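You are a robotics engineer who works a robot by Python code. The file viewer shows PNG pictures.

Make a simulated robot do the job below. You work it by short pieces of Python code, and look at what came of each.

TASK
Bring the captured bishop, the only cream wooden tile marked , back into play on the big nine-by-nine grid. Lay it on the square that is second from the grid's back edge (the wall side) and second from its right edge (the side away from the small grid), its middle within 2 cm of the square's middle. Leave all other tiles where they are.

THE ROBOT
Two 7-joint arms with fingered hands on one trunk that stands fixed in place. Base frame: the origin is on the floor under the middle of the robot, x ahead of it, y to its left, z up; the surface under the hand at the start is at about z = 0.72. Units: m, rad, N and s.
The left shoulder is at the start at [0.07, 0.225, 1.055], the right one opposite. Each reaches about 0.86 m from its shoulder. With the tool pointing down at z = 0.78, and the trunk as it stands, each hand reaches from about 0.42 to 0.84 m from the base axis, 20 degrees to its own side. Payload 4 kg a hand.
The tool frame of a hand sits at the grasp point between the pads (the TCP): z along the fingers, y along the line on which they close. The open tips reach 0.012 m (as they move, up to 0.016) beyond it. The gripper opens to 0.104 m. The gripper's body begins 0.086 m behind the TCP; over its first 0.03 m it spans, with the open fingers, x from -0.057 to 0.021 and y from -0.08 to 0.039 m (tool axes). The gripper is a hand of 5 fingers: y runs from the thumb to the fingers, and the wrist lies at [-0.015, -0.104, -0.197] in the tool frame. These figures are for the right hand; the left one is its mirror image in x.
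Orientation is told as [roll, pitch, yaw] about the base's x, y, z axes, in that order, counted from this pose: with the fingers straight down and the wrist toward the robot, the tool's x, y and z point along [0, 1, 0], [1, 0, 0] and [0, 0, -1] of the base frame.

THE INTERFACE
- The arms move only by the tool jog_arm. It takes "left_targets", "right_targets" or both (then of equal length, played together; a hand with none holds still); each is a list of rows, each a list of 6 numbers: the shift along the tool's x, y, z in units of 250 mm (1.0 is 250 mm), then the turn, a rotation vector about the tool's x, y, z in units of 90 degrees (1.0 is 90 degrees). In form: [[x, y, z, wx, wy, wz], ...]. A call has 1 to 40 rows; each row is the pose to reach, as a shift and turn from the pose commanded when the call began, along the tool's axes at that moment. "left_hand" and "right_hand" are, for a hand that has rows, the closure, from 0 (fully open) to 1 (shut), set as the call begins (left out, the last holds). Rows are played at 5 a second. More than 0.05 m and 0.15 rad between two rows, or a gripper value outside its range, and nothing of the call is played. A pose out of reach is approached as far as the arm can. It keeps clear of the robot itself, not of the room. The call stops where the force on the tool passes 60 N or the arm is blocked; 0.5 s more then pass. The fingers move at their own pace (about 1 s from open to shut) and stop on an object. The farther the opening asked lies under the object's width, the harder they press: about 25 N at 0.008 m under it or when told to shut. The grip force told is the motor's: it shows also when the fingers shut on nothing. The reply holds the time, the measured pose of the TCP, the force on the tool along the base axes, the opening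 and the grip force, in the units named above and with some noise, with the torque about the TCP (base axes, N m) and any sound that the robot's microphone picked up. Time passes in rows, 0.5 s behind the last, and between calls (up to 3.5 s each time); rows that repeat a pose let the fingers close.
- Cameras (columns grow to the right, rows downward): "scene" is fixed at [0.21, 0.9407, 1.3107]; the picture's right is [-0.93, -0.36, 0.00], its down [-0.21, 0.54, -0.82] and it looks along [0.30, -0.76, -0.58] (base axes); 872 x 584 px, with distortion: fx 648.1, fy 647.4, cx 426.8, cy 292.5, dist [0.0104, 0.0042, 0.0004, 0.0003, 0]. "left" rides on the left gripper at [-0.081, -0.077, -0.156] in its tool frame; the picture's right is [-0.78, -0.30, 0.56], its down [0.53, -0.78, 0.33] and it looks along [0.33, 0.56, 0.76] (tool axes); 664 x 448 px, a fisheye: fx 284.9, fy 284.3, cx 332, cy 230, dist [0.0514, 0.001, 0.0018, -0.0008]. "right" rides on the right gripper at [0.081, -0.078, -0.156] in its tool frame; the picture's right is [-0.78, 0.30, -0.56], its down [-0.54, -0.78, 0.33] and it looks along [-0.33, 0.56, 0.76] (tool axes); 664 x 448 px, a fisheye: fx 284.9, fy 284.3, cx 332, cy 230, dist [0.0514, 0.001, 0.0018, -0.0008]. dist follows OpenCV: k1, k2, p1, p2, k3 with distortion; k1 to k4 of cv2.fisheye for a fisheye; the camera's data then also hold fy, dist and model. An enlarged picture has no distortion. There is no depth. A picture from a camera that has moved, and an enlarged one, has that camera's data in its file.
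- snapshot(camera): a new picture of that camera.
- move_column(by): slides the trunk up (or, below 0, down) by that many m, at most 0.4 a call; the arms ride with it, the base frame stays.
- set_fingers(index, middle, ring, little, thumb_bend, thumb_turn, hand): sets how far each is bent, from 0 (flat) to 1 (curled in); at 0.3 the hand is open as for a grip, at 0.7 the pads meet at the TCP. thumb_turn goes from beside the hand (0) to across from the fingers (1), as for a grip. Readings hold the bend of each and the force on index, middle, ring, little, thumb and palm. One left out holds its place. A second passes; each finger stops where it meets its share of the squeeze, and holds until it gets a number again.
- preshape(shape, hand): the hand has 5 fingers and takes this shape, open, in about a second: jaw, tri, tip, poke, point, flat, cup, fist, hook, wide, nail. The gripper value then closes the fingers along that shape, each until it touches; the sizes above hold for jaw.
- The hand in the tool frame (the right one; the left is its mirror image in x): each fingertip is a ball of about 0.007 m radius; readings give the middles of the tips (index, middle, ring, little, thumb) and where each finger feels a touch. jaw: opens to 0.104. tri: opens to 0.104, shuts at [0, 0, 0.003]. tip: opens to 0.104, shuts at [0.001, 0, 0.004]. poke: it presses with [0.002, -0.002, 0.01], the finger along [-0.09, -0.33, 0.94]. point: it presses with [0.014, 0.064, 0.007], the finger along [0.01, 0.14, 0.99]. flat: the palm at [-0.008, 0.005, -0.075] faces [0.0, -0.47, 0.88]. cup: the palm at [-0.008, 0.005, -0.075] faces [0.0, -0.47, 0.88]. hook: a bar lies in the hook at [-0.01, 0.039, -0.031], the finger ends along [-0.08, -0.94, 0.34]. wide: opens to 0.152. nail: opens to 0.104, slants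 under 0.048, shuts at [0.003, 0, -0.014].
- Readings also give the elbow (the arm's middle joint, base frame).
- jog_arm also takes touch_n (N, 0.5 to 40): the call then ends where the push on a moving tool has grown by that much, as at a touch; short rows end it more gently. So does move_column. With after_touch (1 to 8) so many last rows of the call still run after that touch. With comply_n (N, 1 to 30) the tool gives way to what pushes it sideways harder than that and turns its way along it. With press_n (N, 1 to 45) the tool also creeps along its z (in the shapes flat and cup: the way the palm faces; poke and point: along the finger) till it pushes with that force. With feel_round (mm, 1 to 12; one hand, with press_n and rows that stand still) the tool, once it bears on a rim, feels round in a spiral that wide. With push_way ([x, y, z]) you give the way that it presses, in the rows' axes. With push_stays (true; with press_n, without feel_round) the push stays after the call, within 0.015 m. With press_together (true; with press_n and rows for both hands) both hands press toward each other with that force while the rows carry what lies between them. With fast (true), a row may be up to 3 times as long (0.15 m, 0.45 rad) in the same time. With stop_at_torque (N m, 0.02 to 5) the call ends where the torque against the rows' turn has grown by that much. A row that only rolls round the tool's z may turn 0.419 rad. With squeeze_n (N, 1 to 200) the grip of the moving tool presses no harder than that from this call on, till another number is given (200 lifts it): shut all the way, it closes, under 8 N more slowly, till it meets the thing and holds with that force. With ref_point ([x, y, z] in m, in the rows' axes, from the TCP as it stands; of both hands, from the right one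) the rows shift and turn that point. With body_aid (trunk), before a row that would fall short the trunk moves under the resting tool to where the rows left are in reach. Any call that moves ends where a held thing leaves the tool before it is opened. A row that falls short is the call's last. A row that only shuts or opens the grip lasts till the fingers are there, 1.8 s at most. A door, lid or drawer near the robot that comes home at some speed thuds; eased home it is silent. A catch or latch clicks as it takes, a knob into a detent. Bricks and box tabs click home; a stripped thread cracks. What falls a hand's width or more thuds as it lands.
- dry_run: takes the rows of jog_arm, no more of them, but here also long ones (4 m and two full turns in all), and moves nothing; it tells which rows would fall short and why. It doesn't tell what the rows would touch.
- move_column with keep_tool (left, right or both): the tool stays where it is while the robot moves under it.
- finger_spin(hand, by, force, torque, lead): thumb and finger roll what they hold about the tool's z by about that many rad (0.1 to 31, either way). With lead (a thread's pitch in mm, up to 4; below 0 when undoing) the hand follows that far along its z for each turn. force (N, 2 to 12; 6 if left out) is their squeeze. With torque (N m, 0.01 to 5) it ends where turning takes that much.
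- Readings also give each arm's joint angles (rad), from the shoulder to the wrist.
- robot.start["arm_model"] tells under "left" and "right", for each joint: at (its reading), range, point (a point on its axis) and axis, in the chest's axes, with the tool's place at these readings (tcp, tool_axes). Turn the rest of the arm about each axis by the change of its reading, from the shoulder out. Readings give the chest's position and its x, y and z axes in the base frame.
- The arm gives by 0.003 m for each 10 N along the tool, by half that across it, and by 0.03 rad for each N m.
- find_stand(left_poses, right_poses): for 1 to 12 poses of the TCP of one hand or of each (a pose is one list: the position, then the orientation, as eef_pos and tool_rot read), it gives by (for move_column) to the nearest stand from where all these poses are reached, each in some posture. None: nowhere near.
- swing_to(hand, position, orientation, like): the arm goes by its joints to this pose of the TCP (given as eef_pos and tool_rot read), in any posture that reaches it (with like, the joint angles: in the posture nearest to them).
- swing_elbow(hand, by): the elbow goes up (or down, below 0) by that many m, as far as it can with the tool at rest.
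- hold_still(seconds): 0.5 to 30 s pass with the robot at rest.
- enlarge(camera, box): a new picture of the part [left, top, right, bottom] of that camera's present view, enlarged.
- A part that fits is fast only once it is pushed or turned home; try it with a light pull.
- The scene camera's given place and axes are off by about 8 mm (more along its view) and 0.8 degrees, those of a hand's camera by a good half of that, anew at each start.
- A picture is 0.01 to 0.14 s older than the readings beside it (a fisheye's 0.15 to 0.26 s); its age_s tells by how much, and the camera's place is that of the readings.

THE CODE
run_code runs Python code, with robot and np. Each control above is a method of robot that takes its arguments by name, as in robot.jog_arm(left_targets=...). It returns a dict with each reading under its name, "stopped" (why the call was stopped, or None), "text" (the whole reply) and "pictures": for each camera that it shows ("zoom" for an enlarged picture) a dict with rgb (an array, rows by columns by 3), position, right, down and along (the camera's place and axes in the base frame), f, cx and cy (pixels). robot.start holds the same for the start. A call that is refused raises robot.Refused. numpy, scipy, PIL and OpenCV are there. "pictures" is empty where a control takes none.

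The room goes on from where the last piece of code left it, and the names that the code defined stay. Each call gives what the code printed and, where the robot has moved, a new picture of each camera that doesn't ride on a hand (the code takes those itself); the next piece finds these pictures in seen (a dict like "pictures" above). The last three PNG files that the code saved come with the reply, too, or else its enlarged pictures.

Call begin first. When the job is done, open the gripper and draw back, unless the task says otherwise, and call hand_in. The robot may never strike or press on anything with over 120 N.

Request:
begin()

```text
The code runs in /workdir/runs/start0.
time: 0.0
left_eef_pos: [0.3283, 0.403, 0.9491]
left_tool_rot: [0.0, -0.001, 0.001]
left_ft_force: [-0.1, -0.1, -0.3]
left_moment: [-0.01, -0.02, 0.02]
left_opening: 0.1038
left_grip_force: 0.1
left_shape: jaw
left_bend: [0.3, 0.3, 0.3, 0.3, 0.3, 0.97]
left_finger forces: [0.1, 0.0, 0.0, 0.0, 0.1, 0.0]
left_fingertips: [[-0.0057, 0.0581, 0.0034], [0.0114, 0.0584, 0.0043], [0.0285, 0.0595, 0.0001], [0.0436, 0.0569, -0.0192], [0.0006, -0.059, 0.002]]
left_joint angles: [-0.148, 1.04, 0.951, 2.426, 1.386, -1.895, 0.414]
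left_elbow: [0.0581, 0.5166, 0.8997]
right_eef_pos: [0.5817, 0.0059, 1.012]
right_tool_rot: [-0.001, 0.0, -0.001]
right_ft_force: [-0.5, -0.4, -0.1]
right_moment: [0.01, -0.01, 0.01]
right_opening: 0.1034
right_grip_force: 0.0
right_shape: jaw
right_bend: [0.3, 0.3, 0.3, 0.3, 0.3, 0.97]
right_finger forces: [0.0, 0.0, 0.1, 0.0, 0.1, 0.0]
right_fingertips: [[0.0063, 0.0578, 0.0037], [-0.0111, 0.0587, 0.004], [-0.028, 0.059, 0.0002], [-0.043, 0.056, -0.0191], [0.0, -0.0592, 0.0018]]
right_joint angles: [1.932, 0.288, -1.569, 1.552, -1.843, 1.487, -1.866]
right_elbow: [0.3702, -0.3019, 1.1671]
trunk travel left (down, up): [-0.55, 0.39]
chest position: [0.0002, 0.0007, 1.0563]
chest axes: [[1.0, 0.0004, -0.0001], [-0.0004, 1.0, -0.0002], [0.0001, 0.0002, 1.0]]
at 0 s; pictures: scene
```

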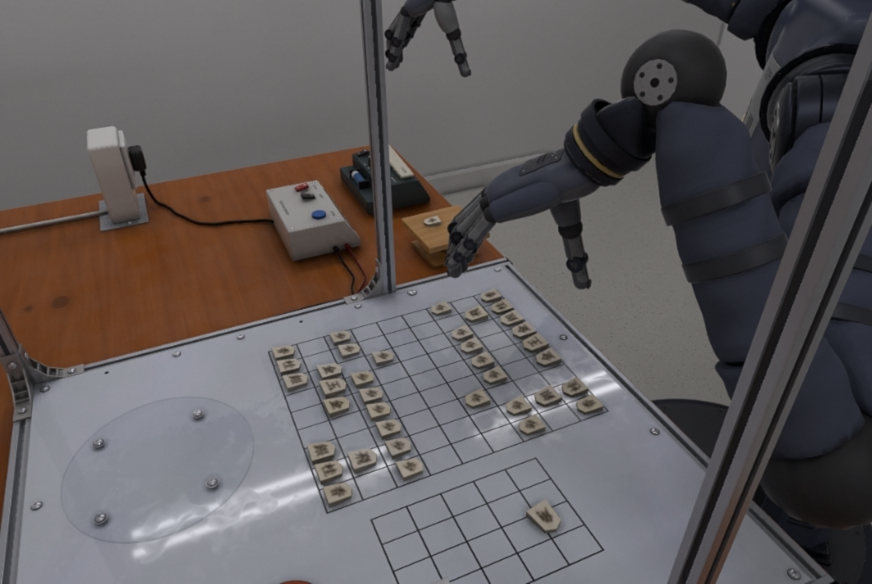

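```python
from PIL import Image
import cv2, os
print(robot.start.keys())
print({k:(v if k!='rgb' else v.shape) for k,v in robot.start['pictures']['scene'].items()})
def save(p,name):
    Image.fromarray(p['rgb']).save(name)
z1=robot.enlarge(camera='scene',box=[490,470,610,560]); save(z1['pictures']['zoom'],'z1.png')
z2=robot.enlarge(camera='scene',box=[380,180,500,270]); save(z2['pictures']['zoom'],'z2.png')
z3=robot.enlarge(camera='scene',box=[250,270,630,530]); save(z3['pictures']['zoom'],'z3.png')
print({k:(v if k!='rgb' else v.shape) for k,v in z3['pictures']['zoom'].items()})
print(robot.start['arm_model'])
```

```text
dict_keys(['stopped', 'text', 'time', 'left_eef_pos', 'left_tool_rot', 'left_ft_force', 'left_moment', 'left_opening', 'left_grip_force', 'left_shape', 'left_bend', 'left_finger forces', 'left_fingertips', 'left_joint angles', 'left_elbow', 'right_eef_pos', 'right_tool_rot', 'right_ft_force', 'right_moment', 'right_opening', 'right_grip_force', 'right_shape', 'right_bend', 'right_finger forces', 'right_fingertips', 'right_joint angles', 'right_elbow', 'trunk travel left (down, up)', 'chest position', 'chest axes', 'pictures', 'arm_model'])
{'position': array([0.21  , 0.9407, 1.3107]), 'right': array([-0.931, -0.365,  0.   ]), 'down': array([-0.2105,  0.537 , -0.8169]), 'along': array([ 0.2981, -0.7606, -0.5768]), 'f': 648.1, 'cx': 426.8, 'cy': 292.5, 'fy': 647.4, 'dist': array([0.0104, 0.0042, 0.0004, 0.0003, 0.    ]), 'model': 'radial', 'age_s': 0.1, 'rgb': (584, 872, 3)}
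{'position': array([0.21  , 0.9407, 1.3107]), 'right': array([-0.931, -0.365,  0.   ]), 'down': array([-0.2105,  0.537 , -0.8169]), 'along': array([ 0.2981, -0.7606, -0.5768]), 'f': 1455.6, 'cx': 406.5, 'cy': 50.5, 'age_s': 0.1, 'rgb': (583, 872, 3)}
{'left': {'at': [-0.14818, 1.03952, 0.95173, 2.42618, 1.38597, -1.89595, 0.41312], 'range': [[-1.15192, 2.96706], [-0.40143, 2.56563], [-2.56563, 2.56563], [0.03491, 2.51327], [-2.86234, 2.86234], [-2.00713, 2.00713], [-3.00197, 3.00197]], 'point': [[0.0699, 0.1548, 0.0001], [0.0699, 0.2248, 0.0001], [0.0625, 0.3102, -0.0495], [0.0587, 0.5176, -0.153], [0.1177, 0.4974, -0.0733], [0.2233, 0.4172, 0.0906], [0.2564, 0.4173, 0.0467]], 'axis': [[0.0, -1.0, -0.0002], [0.9891, 0.0, -0.1476], [0.0748, -0.8623, 0.5009], [0.7316, -0.2939, -0.6151], [-0.5009, 0.3804, -0.7775], [-0.3202, -0.916, -0.2419], [-0.602, -0.0004, 0.7985]], 'slides': [False, False, False, False, False, False, False], 'tcp': [0.3277, 0.4023, -0.1066], 'tool_axes': [[-0.0004, 1.0, 0.0002], [1.0, 0.0004, 0.0002], [0.0002, 0.0002, -1.0]]}, 'right': {'at': [1.9319, 0.28728, -1.56888, 1.55195, -1.84289, 1.48772, -1.86611], 'range': [[-1.15192, 2.96706], [-0.40143, 2.56563], [-2.56563, 2.56563], [0.03491, 2.51327], [-2.86234, 2.86234], [-2.00713, 2.00713], [-3.00197, 3.00197]], 'point': [[0.0699, -0.1552, 0.0], [0.0699, -0.2252, 0.0], [0.1587, -0.2532, 0.0336], [0.3712, -0.2995, 0.1139], [0.4169, -0.211, 0.1314], [0.4762, -0.01, 0.1542], [0.5093, -0.01, 0.1103]], 'axis': [[0.0, -1.0, -0.0002], [0.3534, 0.0002, -0.9355], [0.8971, -0.2834, 0.3388], [-0.3539, -0.0019, 0.9353], [0.2813, 0.9535, 0.1084], [-0.7641, 0.2909, -0.5758], [0.6018, 0.0002, -0.7986]], 'slides': [False, False, False, False, False, False, False], 'tcp': [0.5807, 0.0051, -0.043], 'tool_axes': [[-0.0002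, 1.0, 0.0001], [1.0, 0.0002, 0.0], [0.0, 0.0001, -1.0]]}}
at 0 s; pictures: z1.png, z2.png, z3.png
```

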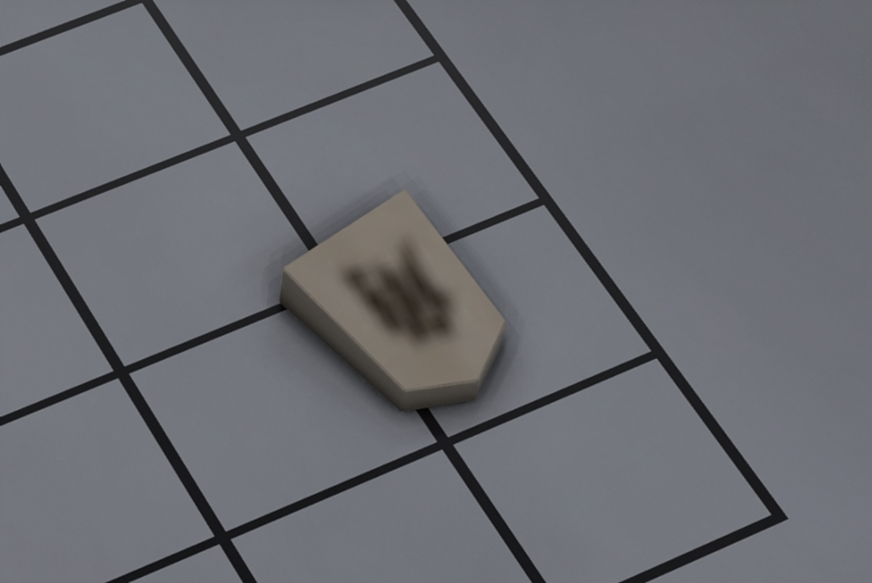

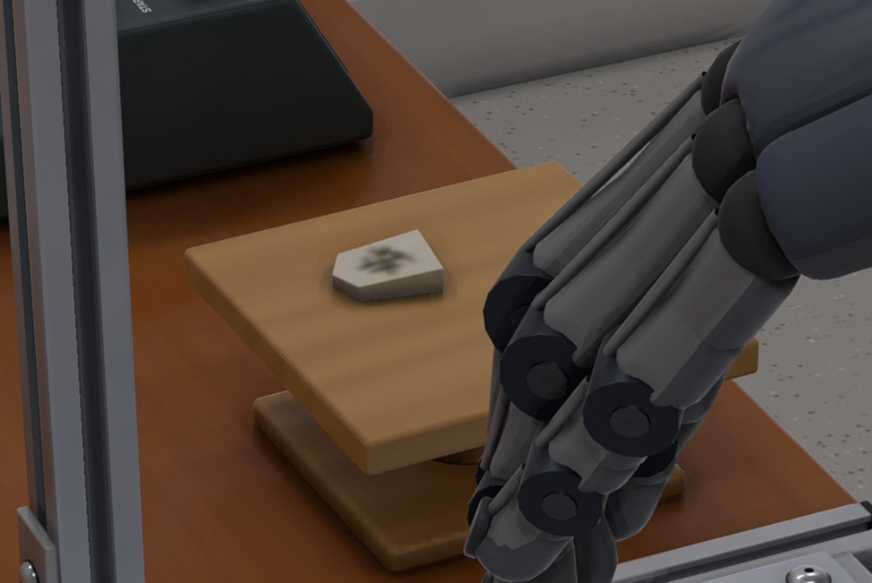

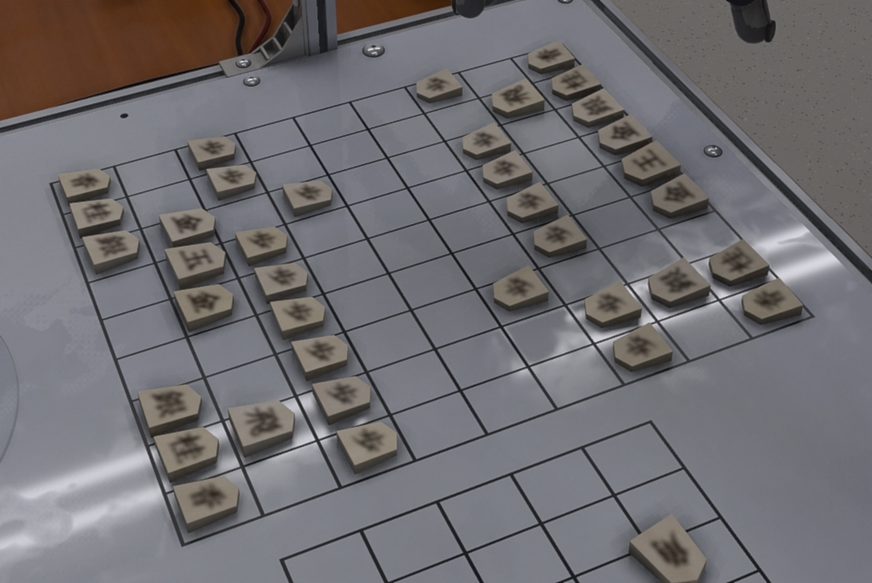

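```python
l=robot.snapshot(camera='left'); r=robot.snapshot(camera='right')
save(l['pictures']['left'],'l.png'); save(r['pictures']['right'],'r.png')
print({k:(v if k!='rgb' else v.shape) for k,v in l['pictures']['left'].items()})
print({k:(v if k!='rgb' else v.shape) for k,v in r['pictures']['right'].items()})
```

```text
{'position': array([0.2488, 0.3212, 1.1037]), 'right': array([-0.2961, -0.776 , -0.557 ]), 'down': array([-0.7768,  0.5349, -0.3324]), 'along': array([ 0.5558,  0.3342, -0.7611]), 'f': 284.9, 'cx': 332.0, 'cy': 230.0, 'fy': 284.3, 'dist': array([ 0.0514,  0.001 ,  0.0018, -0.0008]), 'model': 'fisheye', 'age_s': 0.206, 'rgb': (448, 664, 3)}
{'position': array([0.5032, 0.0866, 1.1672]), 'right': array([ 0.2965, -0.7757,  0.5571]), 'down': array([-0.7766, -0.5353, -0.3322]), 'along': array([ 0.5559, -0.334 , -0.7612]), 'f': 284.9, 'cx': 332.0, 'cy': 230.0, 'fy': 284.3, 'dist': array([ 0.0514,  0.001 ,  0.0018, -0.0008]), 'model': 'fisheye', 'age_s': 0.185, 'rgb': (448, 664, 3)}
at 0 s; pictures: l.png, r.png
```

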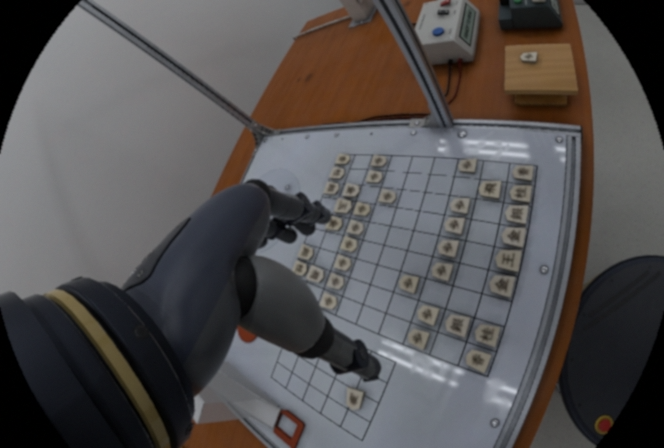

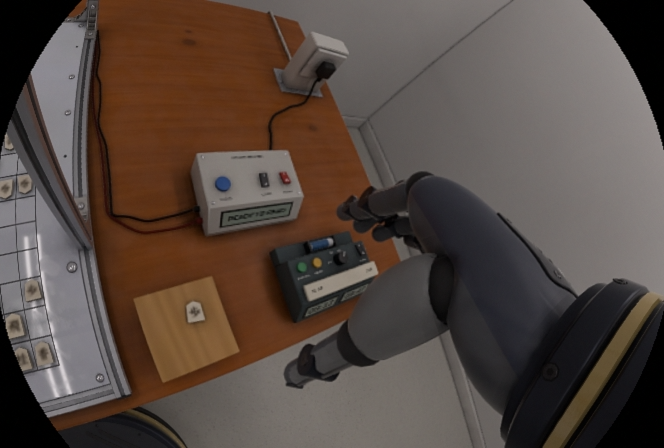

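```python
z1=robot.enlarge(camera='left',box=[315,370,395,425]); save(z1['pictures']['zoom'],'z1.png')
z2=robot.enlarge(camera='right',box=[155,285,235,340]); save(z2['pictures']['zoom'],'z2.png')
z3=robot.enlarge(camera='left',box=[270,130,570,390]); save(z3['pictures']['zoom'],'z3.png')
```

```text
at 0 s; pictures: z1.png, z2.png, z3.png
```

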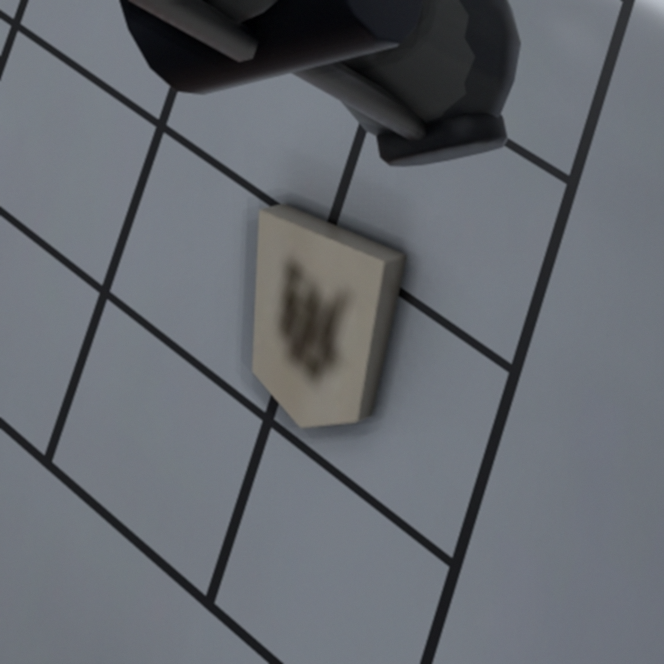

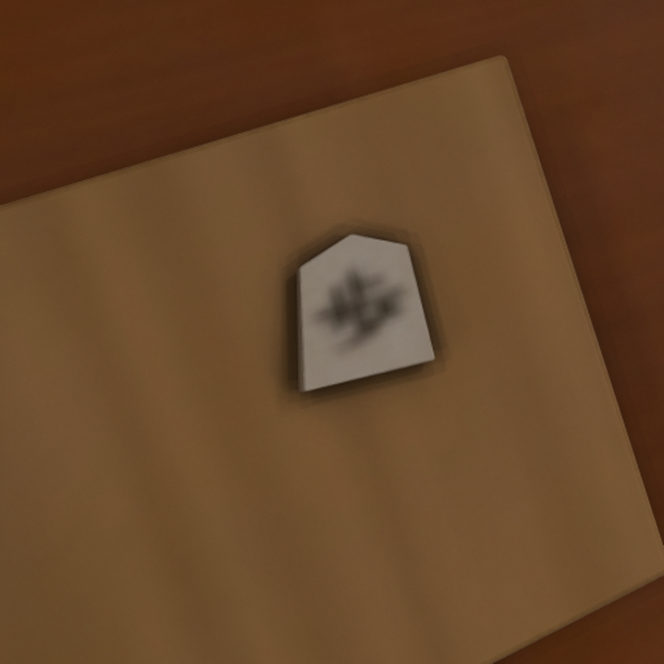

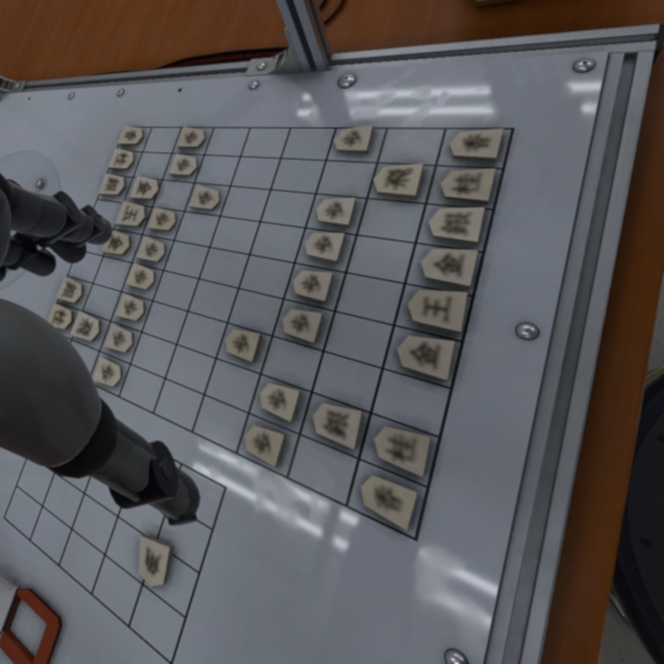

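```python
def ray(p,u,v):
    f=p['f']; fy=p.get('fy',f)
    K=np.array([[f,0,p['cx']],[0,fy,p['cy']],[0,0,1.]])
    pt=np.array([[[u,v]]],float)
    m=p.get('model')
    if m=='fisheye': x,y=cv2.fisheye.undistortPoints(pt,K,np.array(p['dist'],float))[0,0]
    elif m=='radial': x,y=cv2.undistortPoints(pt,K,np.array(p['dist'],float))[0,0]
    else: x,y=(u-p['cx'])/f,(v-p['cy'])/fy
    d=x*np.array(p['right'])+y*np.array(p['down'])+np.array(p['along'])
    return np.array(p['position'],float), d/np.linalg.norm(d)
def onz(p,u,v,z):
    o,d=ray(p,u,v); return o+d*(z-o[2])/d[2]
def tri(*rays):
    A=np.zeros((3,3));b=np.zeros(3)
    for o,d in rays:
        M=np.eye(3)-np.outer(d,d);A+=M;b+=M@o
    x=np.linalg.solve(A,b)
    return x,[float(np.linalg.norm(np.cross(x-o,d))) for o,d in rays]
def proj(p,X):
    X=np.atleast_2d(np.array(X,float))-np.array(p['position'])
    c=np.stack([X@np.array(p['right']),X@np.array(p['down']),X@np.array(p['along'])],1)
    f=p['f']; fy=p.get('fy',f)
    K=np.array([[f,0,p['cx']],[0,fy,p['cy']],[0,0,1.]])
    m=p.get('model')
    if m=='fisheye': return cv2.fisheye.projectPoints(c[None],np.zeros(3),np.zeros(3),K,np.array(p['dist'],float))[0][0]
    if m=='radial': return cv2.projectPoints(c,np.zeros(3),np.zeros(3),K,np.array(p['dist'],float))[0][:,0]
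    return np.stack([f*c[:,0]/c[:,2]+p['cx'],fy*c[:,1]/c[:,2]+p['cy']],1)
np.set_printoptions(precision=4,suppress=True)
S=robot.start['pictures']['scene']
SZ=robot.enlarge(camera='scene',box=[250,270,630,530])['pictures']['zoom']
LZ=z3['pictures']['zoom']
for nm,a,b in [('near-left',(814,316),(416,539)),('near-right',(563,46),(513,128)),('small near-right',(652,422),(225,486))]:
    print(nm,tri(ray(SZ,*a),ray(LZ,*b)))
for nm,a in [('NL',(814,316)),('NR',(563,46)),('FR',(51,184)),('FL',(183,545)),('sm',(652,422))]:
    print(nm,onz(SZ,*a,0.72),onz(SZ,*a,0.75))
```

```text
near-left (array([0.2143, 0.3614, 0.7602]), [0.004988358210121502, 0.004988358210121527])
near-right (array([0.3983, 0.1812, 0.7665]), [4.126713718688089e-05, 4.126713718687415e-05])
small near-right (array([0.2759, 0.4566, 0.7561]), [0.004217407718344424, 0.004217407718344437])
NL [0.2092 0.3182 0.72  ] [0.2093 0.3498 0.75  ]
NR [0.4143 0.1163 0.72  ] [0.404  0.1581 0.75  ]
FR [0.6688 0.3768 0.72  ] [0.6455 0.4054 0.75  ]
FL [0.4655 0.5797 0.72  ] [0.4525 0.598  0.75  ]
sm [0.2757 0.4254 0.72  ] [0.2724 0.4515 0.75  ]
at 0 s; pictures: 010_zoom.png
```

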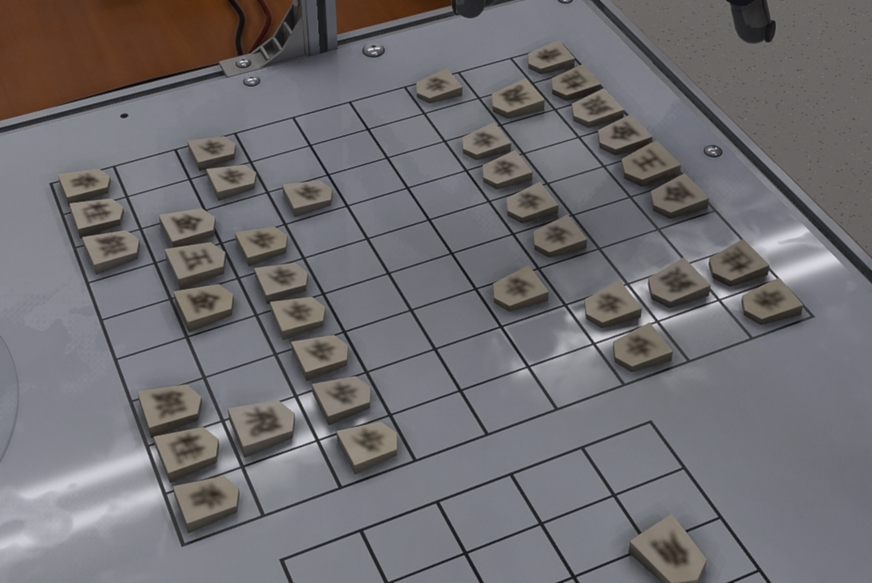

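```python
L0=l['pictures']['left']; R0=r['pictures']['right']
def ortho(p,z,x0,x1,y0,y1,res=0.001,grid=0.05):
    # image: up = +x, left = +y
    xs=np.arange(x1,x0,-res); ys=np.arange(y1,y0,-res)
    X,Y=np.meshgrid(xs,ys,indexing='ij')
    P=np.stack([X.ravel(),Y.ravel(),np.full(X.size,z)],1)
    uv=proj(p,P).reshape(X.shape+(2,)).astype(np.float32)
    front=((P-np.array(p['position']))@np.array(p['along'])>0.01).reshape(X.shape)
    im=cv2.remap(p['rgb'],uv[...,0],uv[...,1],cv2.INTER_CUBIC); im[~front]=0
    if grid:
        for x in np.arange(np.ceil(x0/grid)*grid,x1,grid):
            i=int(round((x1-x)/res)); cv2.line(im,(0,i),(12,i),(255,255,0),1); cv2.putText(im,'%.2f'%x,(14,i+4),0,0.4,(255,255,0),1)
        for y in np.arange(np.ceil(y0/grid)*grid,y1,grid):
            j=int(round((y1-y)/res)); cv2.line(im,(j,0),(j,12),(255,255,0),1); cv2.putText(im,'%.2f'%y,(j-14,24),0,0.4,(255,255,0),1)
    return im
Image.fromarray(ortho(S,0.76,-0.1,1.0,-0.1,1.0,0.00125,0.1)).save('o1.png')
Image.fromarray(ortho(L0,0.76,-0.1,1.0,-0.1,1.0,0.00125,0.1)).save('o2.png')
print('post1 base',onz(S,386,290,0.76),onz(L0,440,124,0.76))
print('post3 base',onz(S,20,385,0.76),onz(L0,260,133,0.76))
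for uv in [(700,584),(860,130)]:
    o,d=ray(S,*uv); print(uv,[o+d*t for t in (0.2,0.3,0.4,0.5,0.6)])
```

```text
post1 base [0.5532 0.2306 0.76  ] [0.5494 0.2399 0.76  ]
post3 base [0.8856 0.5781 0.76  ] [0.8857 0.5641 0.76  ]
(700, 584) [array([0.1782, 0.8259, 1.15  ]), array([0.1623, 0.7686, 1.0697]), array([0.1464, 0.7112, 0.9893]), array([0.1305, 0.6538, 0.909 ]), array([0.1146, 0.5964, 0.8286])]
(860, 130) [array([0.1664, 0.7552, 1.2499]), array([0.1445, 0.6625, 1.2195]), array([0.1227, 0.5698, 1.189 ]), array([0.1009, 0.477 , 1.1586]), array([0.0791, 0.3843, 1.1282])]
at 0 s; pictures: o1.png, o2.png
```

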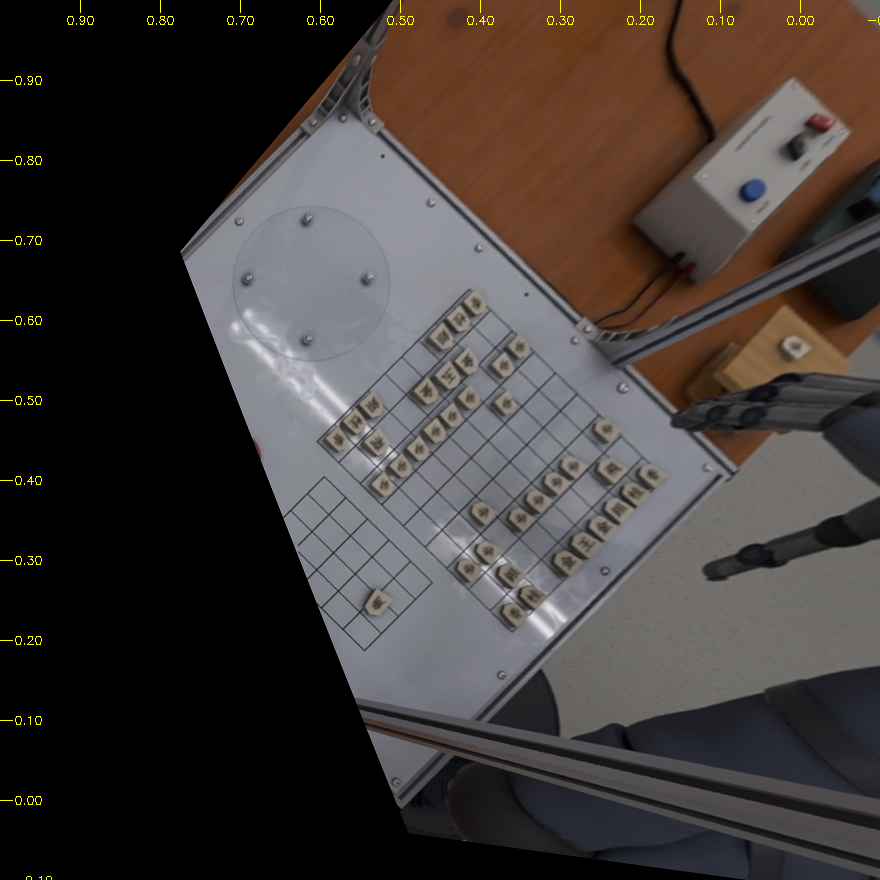

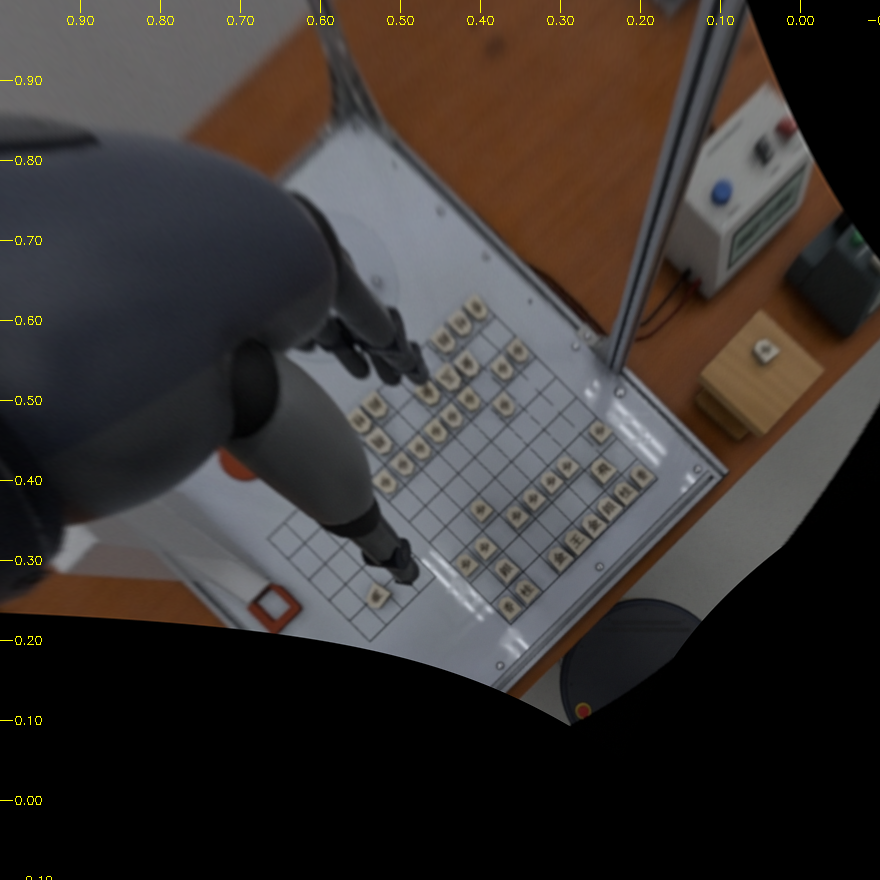

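```python
def height_at(p,u,v,xy):
    o,d=ray(p,u,v); t=((np.array(xy)-o[:2])@d[:2])/(d[:2]@d[:2]); return o+d*t
print(height_at(L0,84,3,(0.885,0.57)), height_at(L0,385,3,(0.55,0.235)), height_at(S,372,0,(0.55,0.235)), height_at(R0,20,85,(0.55,0.235)))
from scipy.spatial.transform import Rotation as Rot
R00=np.array([[0,1,0],[1,0,0],[0,0,-1.]]).T
def rpy2R(rpy): return Rot.from_euler('xyz',rpy).as_matrix()@R00
def R2rpy(R): return Rot.from_matrix(R@R00.T).as_euler('xyz')
AM=robot.start['arm_model']
def fk(q,side='left',chest=(0,0,1.056)):
    m=AM[side]; R=np.eye(3); t=np.zeros(3); pts=[]
    for i in range(7):
        p=np.array(m['point'][i]); a=np.array(m['axis'][i]); a/=np.linalg.norm(a)
        pts.append(R@p+t)
        Ri=Rot.from_rotvec(a*(q[i]-m['at'][i])).as_matrix()
        t=R@(p-Ri@p)+t; R=R@Ri
    tcp=R@np.array(m['tcp'])+t
    return np.array(pts)+chest, tcp+chest, R@np.array(m['tool_axes']).T
print(fk(robot.start['left_joint angles']))
print(robot.start['text'][:200])
import inspect
print([a for a in dir(robot) if not a.startswith('_')])
```

```text
[0.8895 0.5579 1.264 ] [0.549  0.2318 0.9698] [0.552  0.236  1.1596] [0.5628 0.2297 1.033 ]
(array([[0.0699, 0.1548, 1.0561],
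       [0.0699, 0.2248, 1.0561],
       [0.0625, 0.3102, 1.0065],
       [0.0588, 0.5177, 0.9031],
       [0.1178, 0.4974, 0.9828],
       [0.2234, 0.4171, 1.1466],
       [0.2566, 0.4172, 1.1027]]), array([0.3279, 0.4021, 0.9495]), array([[-0.0005,  1.    ,  0.0006],
       [ 1.    ,  0.0005, -0.0004],
       [-0.0004,  0.0006, -1.    ]]))
time: 0.0
left_eef_pos: [0.3283, 0.403, 0.9491]
left_tool_rot: [0.0, -0.001, 0.001]
left_ft_force: [-0.1, -0.1, -0.3]
left_moment: [-0.01, -0.02, 0.02]
left_opening: 0.1038
left_grip_force: 0.1
left_s
['Refused', 'start']
at 0 s; pictures: none, as the robot has not moved
```

```python
last=dict(robot.start)
def upd(r):
    global last
    last=r; return r
def pose(side='left',r=None):
    r=r or last
    return np.array(r[side+'_eef_pos'],float), rpy2R(r[side+'_tool_rot'])
def rows_to(p0,R0_,p1,R1,step=0.02,astep=0.08,hold=0,about=None):
    rv=Rot.from_matrix(R0_.T@R1).as_rotvec(); d=R0_.T@(np.array(p1)-p0)
    n=int(max(1,np.ceil(np.linalg.norm(d)/step),np.ceil(np.linalg.norm(rv)/astep)))
    rows=[]
    for k in range(1,n+1):
        s=k/n
        if about is None: dd=d*s
        else:
            a=np.array(about); a1=d+Rot.from_rotvec(rv).as_matrix()@a
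            dd=a+(a1-a)*s-Rot.from_rotvec(rv*s).as_matrix()@a
        rows.append(list(dd/0.25)+list(rv*s/(np.pi/2)))
    rows+= [rows[-1]]*hold
    return [[float(x) for x in r_] for r_ in rows]
def show(r,side='left'):
    print('t',r['time'],'stopped',r['stopped'])
    for k in ['eef_pos','tool_rot','ft_force','opening','grip_force','finger forces','joint angles','elbow']:
        print(' ',k,r[side+'_'+k])
    print('  chest',r['chest position'])
def move(p1,R1,side='left',step=0.02,astep=0.08,hold=1,about=None,dry=False,quiet=False,**kw):
    p0,R0_=pose(side)
    rows=rows_to(p0,R0_,p1,R1,step,astep,hold,about)
    if dry:
        d=robot.dry_run(**{side+'_targets':rows}); print(d['text']); return d
    r=upd(robot.jog_arm(**{side+'_targets':rows},**kw))
    if not quiet: show(r,side)
    return r
def snap(cam='left',name=None):
    p=robot.snapshot(camera=cam)['pictures'][cam]
    if name: save(p,name)
    return p
WR=np.array([0.015,-0.104,-0.197])
p0,Rc=pose(); w=p0+Rc@WR; print(w)
R1=rpy2R([0,-np.radians(55),0]); p1=w-np.array([0,0,0.02])-R1@WR; print(p1)
move(p1,R1,about=WR,dry=True)
```

```text
[0.2241 0.4179 1.146 ]
[0.4451 0.4029 1.0982]
every row is in reach
left fingertips at the last pose, as now bent (base frame): [[0.481, 0.396, 1.143], [0.482, 0.413, 1.143], [0.479, 0.43, 1.146], [0.462, 0.445, 1.155], [0.413, 0.402, 1.048]]
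at 0 s; pictures: scene
```

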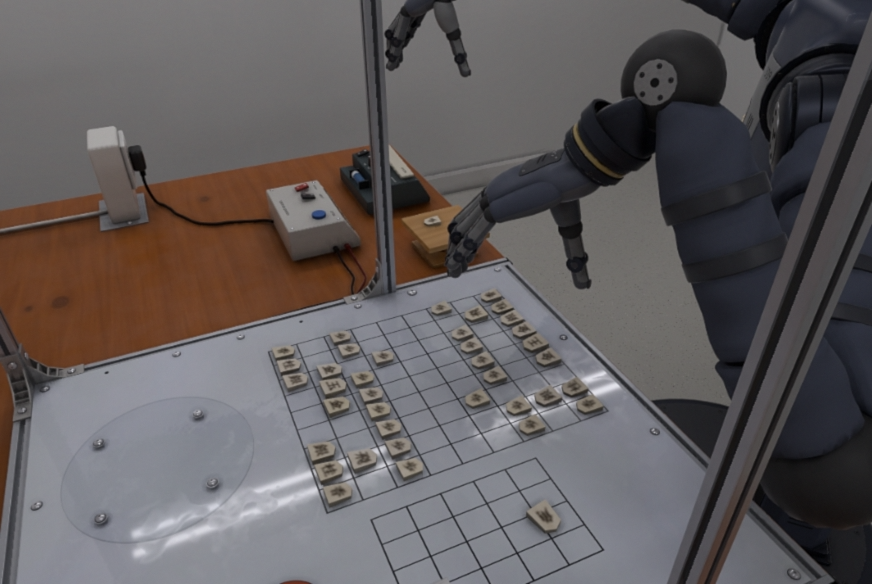

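```python
p1=w+np.array([0.03,0,-0.01])-R1@WR
move(p1,R1,about=WR,hold=2)
L1=snap('left','l.png')
```

```text
t 3.0 stopped None
  eef_pos [0.4737, 0.403, 1.1088]
  tool_rot [-0.006, -0.956, 0.001]
  ft_force [0.0, -0.1, 0.0]
  opening 0.1038
  grip_force 0.1
  finger forces [0.0, 0.0, 0.0, 0.0, 0.0, 0.0]
  joint angles [0.094, 0.958, 0.709, 2.372, 0.902, -1.073, 0.382]
  elbow [0.1015, 0.5008, 0.8794]
  chest [0.0002, 0.0007, 1.0565]
at 3 s; pictures: scene, l.png
```

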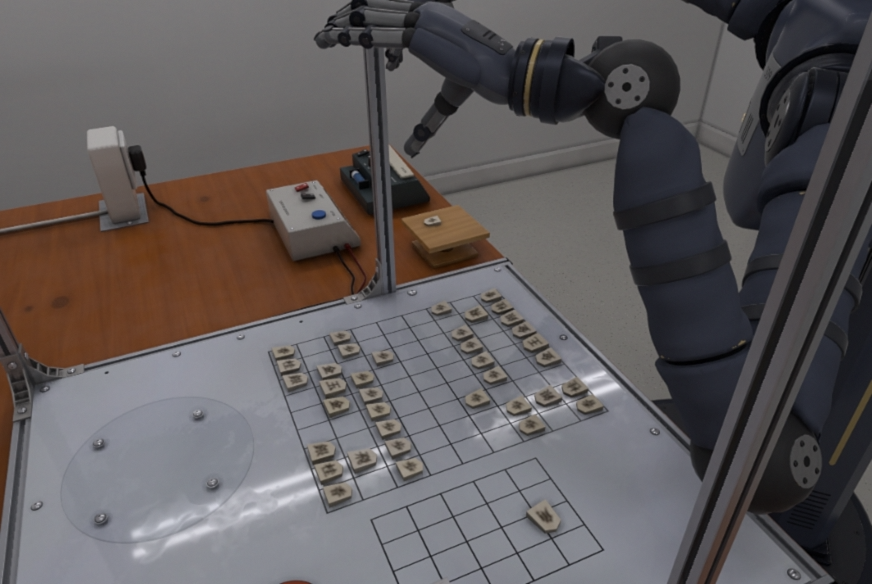

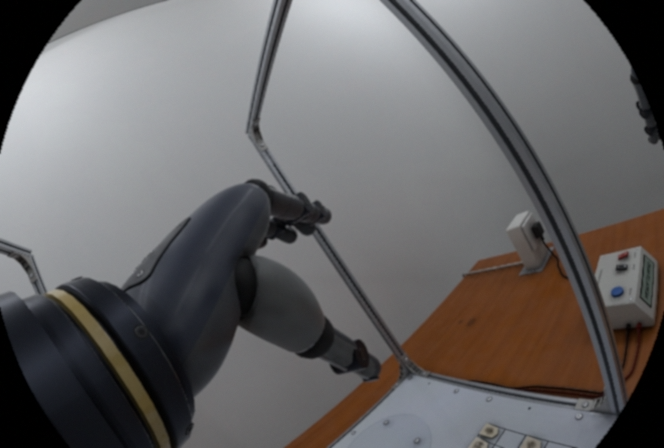

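```python
print(height_at(L1,252,130,(0.885,0.57)), height_at(L1,28,255,(0.46,0.98)), height_at(L1,402,3,(0.55,0.235)))
zt=height_at(L1,252,130,(0.885,0.57))[2]
print(onz(L1,283,2,zt), onz(L1,2,245,zt))
print(onz(L1,612,412,0.758),onz(L1,408,372,0.758))
```

```text
[0.8908 0.5554 1.4456] [0.485  0.973  1.4509] [0.5489 0.232  1.2702]
[0.6473 0.3117 1.4456] [0.4199 0.8956 1.4456]
[0.5566 0.2431 0.758 ] [0.8777 0.5687 0.758 ]
at 3 s; pictures: none, as the robot has not moved
```

```python
move([0.36,0.41,0.95],rpy2R([0,0,0]),about=WR,hold=1)
r=upd(robot.move_column(by=0.16,keep_tool='left')); show(r); print(r['right_eef_pos'],r['right_elbow'])
r=upd(robot.preshape(shape='nail',hand='left')); print(r['text'])
L2=snap('left','l.png')
```

```text
t 5.8 stopped None
  eef_pos [0.3614, 0.4097, 0.9471]
  tool_rot [0.004, -0.001, 0.002]
  ft_force [1.1, 0.0, 0.4]
  opening 0.1038
  grip_force 0.0
  finger forces [0.0, 0.0, 0.1, 0.0, 0.0, 0.1]
  joint angles [-0.14, 1.114, 0.829, 2.342, 1.328, -1.784, 0.412]
  elbow [0.0628, 0.5277, 0.9225]
  chest [0.0002, 0.0006, 1.0565]
t 8.8 stopped None
  eef_pos [0.3632, 0.4084, 0.9453]
  tool_rot [0.004, -0.002, 0.002]
  ft_force [0.4, -0.3, 0.2]
  opening 0.1038
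  grip_force 0.0
  finger forces [0.1, 0.0, 0.0, 0.0, 0.0, 0.0]
  joint angles [-0.429, 0.742, 0.656, 2.356, 0.916, -1.464, 0.161]
  elbow [-0.0135, 0.4567, 0.9952]
  chest [0.0002, -0.0002, 1.215]
[0.5806, 0.0059, 1.1702] [0.3735, -0.2995, 1.327]
time: 9.7
left_eef_pos: [0.3626, 0.4092, 0.9452]
left_tool_rot: [0.004, -0.002, 0.002]
left_ft_force: [0.2, 0.2, 0.7]
left_moment: [0.02, 0.01, -0.02]
left_opening: 0.0978
left_grip_force: 0.0
left_shape: nail
left_bend: [0.31, 0.92, 0.94, 0.91, 0.3, 0.97]
left_finger forces: [0.1, 0.0, 0.1, 0.1, 0.0, 0.0]
left_fingertips: [[0.0, 0.0581, 0.002], [0.0092, -0.0021, -0.0463], [0.0256, -0.0071, -0.0528], [0.0355, -0.0086, -0.0548], [0.0006, -0.059, 0.002]]
left_joint angles: [-0.428, 0.742, 0.658, 2.358, 0.918, -1.464, 0.162]
left_elbow: [-0.0135, 0.4567, 0.9952]
right_eef_pos: [0.5807, 0.0058, 1.1706]
right_tool_rot: [-0.001, 0.0, -0.001]
right_ft_force: [-0.6, 1.0, -0.2]
right_moment: [0.01, 0.04, 0.01]
right_opening: 0.1034
right_grip_force: 0.0
right_shape: jaw
right_bend: [0.3, 0.3, 0.3, 0.3, 0.3, 0.97]
right_finger forces: [0.1, 0.0, 0.0, 0.0, 0.1, 0.0]
right_fingertips: [[0.0063, 0.0578, 0.0037], [-0.0111, 0.0587, 0.004], [-0.028, 0.059, 0.0002], [-0.043, 0.056, -0.0191], [0.0, -0.0592, 0.0018]]
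right_joint angles: [1.93, 0.286, -1.567, 1.552, -1.845, 1.489, -1.868]
right_elbow: [0.3735, -0.2995, 1.327]
trunk travel left (down, up): [-0.71, 0.23]
chest position: [0.0003, -0.0001, 1.2149]
chest axes: [[1.0, 0.0, -0.0001], [0.0, 1.0, -0.0002], [0.0001, 0.0002, 1.0]]
at 11 s; pictures: scene, l.png
```

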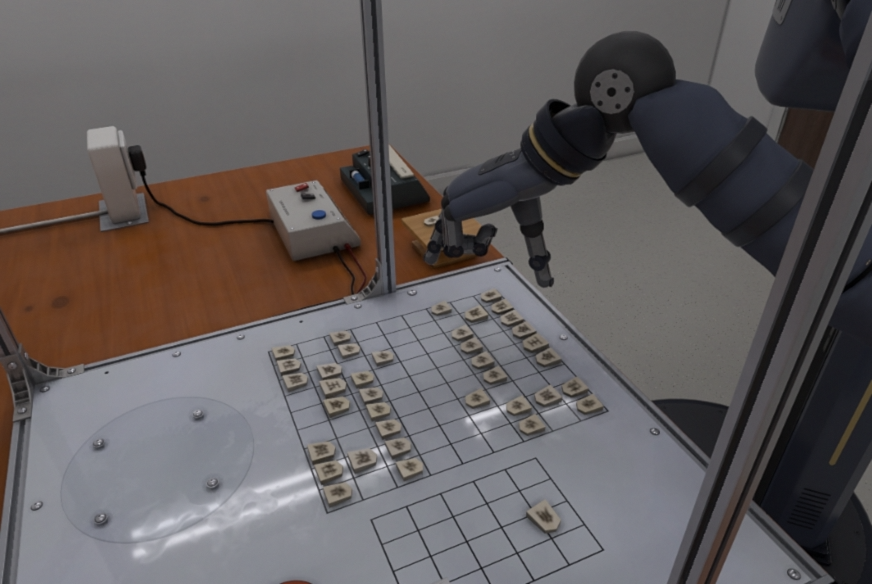

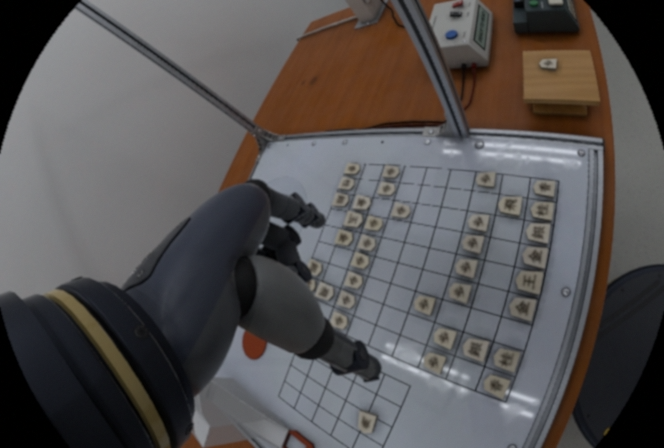

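```python
def zoom(cam,box,name=None):
    p=robot.enlarge(camera=cam,box=[int(b) for b in box])['pictures']['zoom']
    if name: save(p,name)
    return p
REF_all=zoom('scene',[250,270,630,530])
REF_tgt=zoom('scene',[260,315,410,415],'z1.png')
REF_b=zoom('scene',[470,467,620,567])
Z=[0,0,0,0,0,0]
for c in [0.4,0.5,0.55,0.6,0.65,0.7,0.75,0.8,0.9,1.0,0.6]:
    r=upd(robot.jog_arm(left_targets=[Z]*3,left_hand=c))
    print(c,r['left_opening'],r['left_fingertips'][0],r['left_fingertips'][4],r['left_bend'])
z=zoom('scene',[420,190,570,290],'z2.png')
L3=snap('left','l.png')
```

```text
0.4 0.0627 [-0.0004, 0.0396, -0.0021] [0.0003, -0.0388, -0.0043] [0.48, 0.93, 0.95, 0.96, 0.38, 1.0]
0.5 0.0514 [0.0, 0.0325, -0.0112] [0.0, -0.0331, -0.0124] [0.57, 0.93, 0.95, 0.96, 0.38, 1.0]
0.55 0.0447 [-0.0008, 0.0306, -0.0149] [-0.0009, -0.0311, -0.0134] [0.6, 0.93, 0.95, 0.96, 0.39, 1.0]
0.6 0.0415 [-0.0013, 0.028, -0.014] [-0.0009, -0.0291, -0.0156] [0.64, 0.93, 0.95, 0.96, 0.42, 1.0]
0.65 0.0355 [-0.0017, 0.0253, -0.0136] [-0.0013, -0.0264, -0.0149] [0.67, 0.93, 0.95, 0.96, 0.46, 1.0]
0.7 0.0319 [-0.002, 0.0233, -0.0137] [-0.0023, -0.0225, -0.0156] [0.7, 0.93, 0.95, 0.96, 0.5, 1.0]
0.75 0.0251 [-0.0015, 0.019, -0.0144] [-0.0023, -0.0198, -0.0154] [0.71, 0.93, 0.95, 0.96, 0.5, 1.0]
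0.8 0.0213 [-0.0032, 0.0183, -0.0142] [-0.0028, -0.0177, -0.0147] [0.72, 0.93, 0.95, 0.96, 0.5, 1.0]
0.9 0.0102 [-0.0028, 0.0127, -0.0141] [-0.0029, -0.0131, -0.0151] [0.74, 0.93, 0.95, 0.96, 0.5, 1.0]
1.0 0.0 [-0.0052, 0.0021, -0.0142] [-0.0017, -0.0078, -0.0154] [0.77, 0.97, 0.99, 0.99, 0.5, 1.0]
0.6 0.0429 [-0.002, 0.0284, -0.0139] [-0.0009, -0.0288, -0.0147] [0.63, 0.93, 0.95, 0.96, 0.42, 1.0]
at 28 s; pictures: scene, z1.png, z2.png, l.png
```

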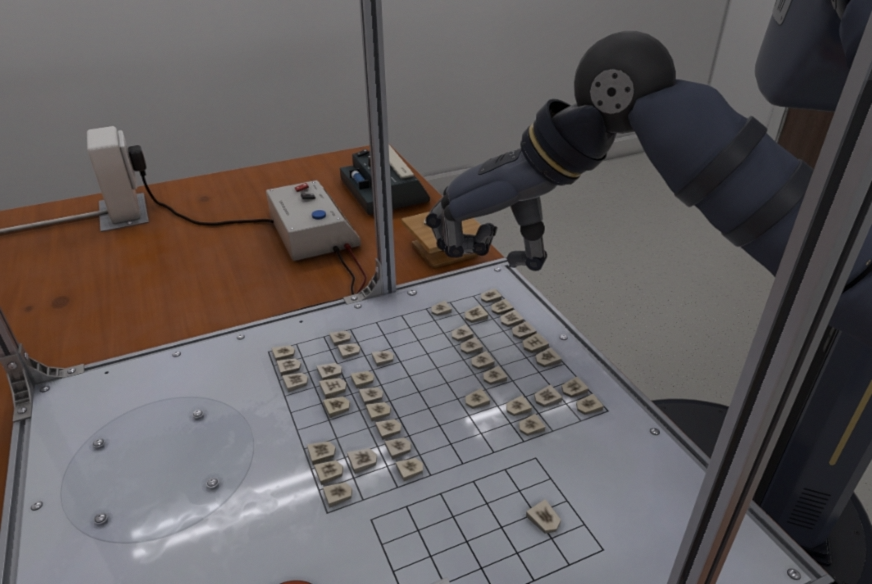

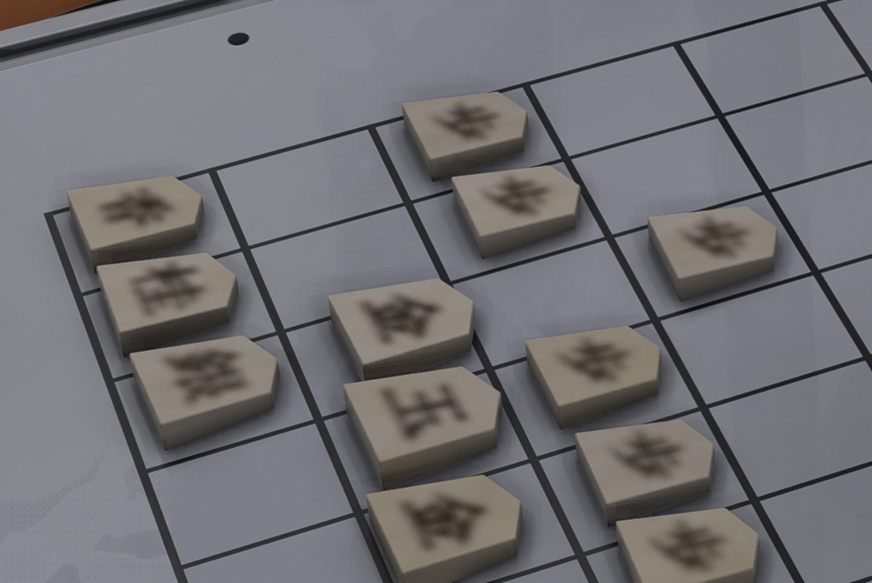

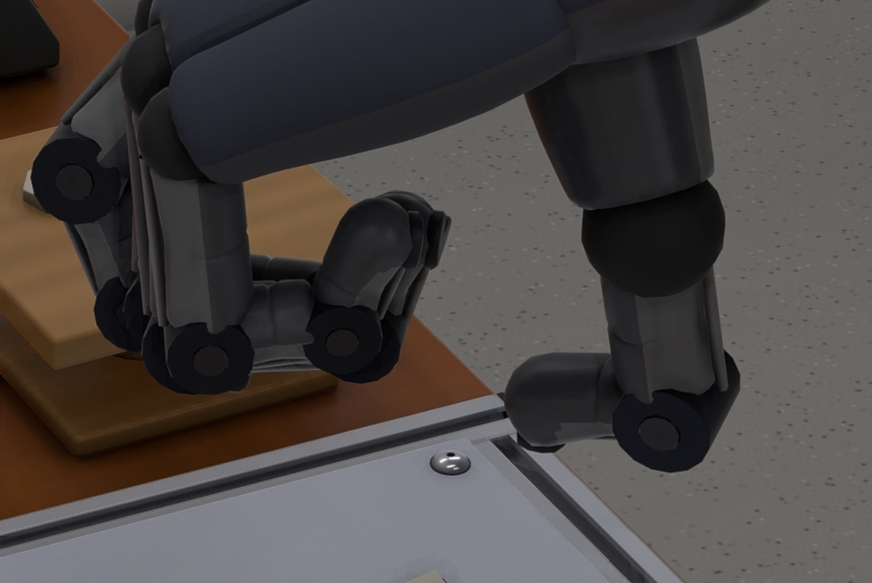

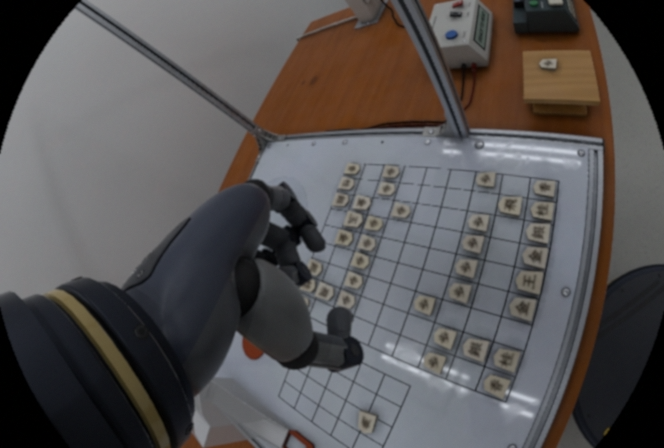

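```python
r=upd(robot.preshape(shape='tip',hand='left'))
for c in [0.4,0.5,0.6,0.65,0.7,0.75,0.8,0.9,0.7]:
    r=upd(robot.jog_arm(left_targets=[Z]*3,left_hand=c))
    print(c,r['left_opening'],r['left_fingertips'][0],r['left_fingertips'][4],r['left_bend'])
print(r['left_fingertips'])
z=zoom('scene',[420,190,570,290],'z2.png')
L3=snap('left','l.png')
z=zoom('left',[230,170,410,350],'z3.png')
```

```text
0.4 0.0616 [-0.0003, 0.0383, 0.0044] [-0.0002, -0.0386, 0.0037] [0.46, 0.93, 0.95, 0.96, 0.47, 1.0]
0.5 0.0503 [-0.0002, 0.0321, 0.0041] [-0.0002, -0.0335, 0.0031] [0.5, 0.93, 0.95, 0.96, 0.52, 1.0]
0.6 0.0431 [0.0001, 0.0279, 0.0036] [0.0, -0.0293, 0.0037] [0.54, 0.93, 0.95, 0.96, 0.53, 1.0]
0.65 0.0339 [0.0003, 0.025, 0.0035] [-0.0001, -0.0252, 0.0034] [0.56, 0.93, 0.95, 0.96, 0.57, 1.0]
0.7 0.0305 [-0.0003, 0.0232, 0.0037] [-0.0001, -0.0229, 0.0037] [0.58, 0.93, 0.95, 0.96, 0.59, 1.0]
0.75 0.0271 [0.0006, 0.0195, 0.0041] [0.0, -0.0197, 0.002] [0.6, 0.93, 0.95, 0.96, 0.61, 1.0]
0.8 0.0203 [-0.0013, 0.0161, 0.004] [-0.001, -0.0172, 0.0024] [0.62, 0.93, 0.95, 0.96, 0.62, 1.0]
0.9 0.0109 [-0.0011, 0.012, 0.0045] [0.0, -0.0125, 0.0032] [0.65, 0.93, 0.95, 0.96, 0.65, 1.0]
0.7 0.0304 [0.0006, 0.023, 0.0039] [0.0008, -0.0233, 0.0028] [0.57, 0.93, 0.95, 0.96, 0.58, 1.0]
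[[0.0006, 0.023, 0.0039], [0.0091, -0.0041, -0.0483], [0.0254, -0.0075, -0.0553], [0.0373, -0.0078, -0.062], [0.0008, -0.0233, 0.0028]]
at 40 s; pictures: scene, z2.png, l.png, z3.png
```

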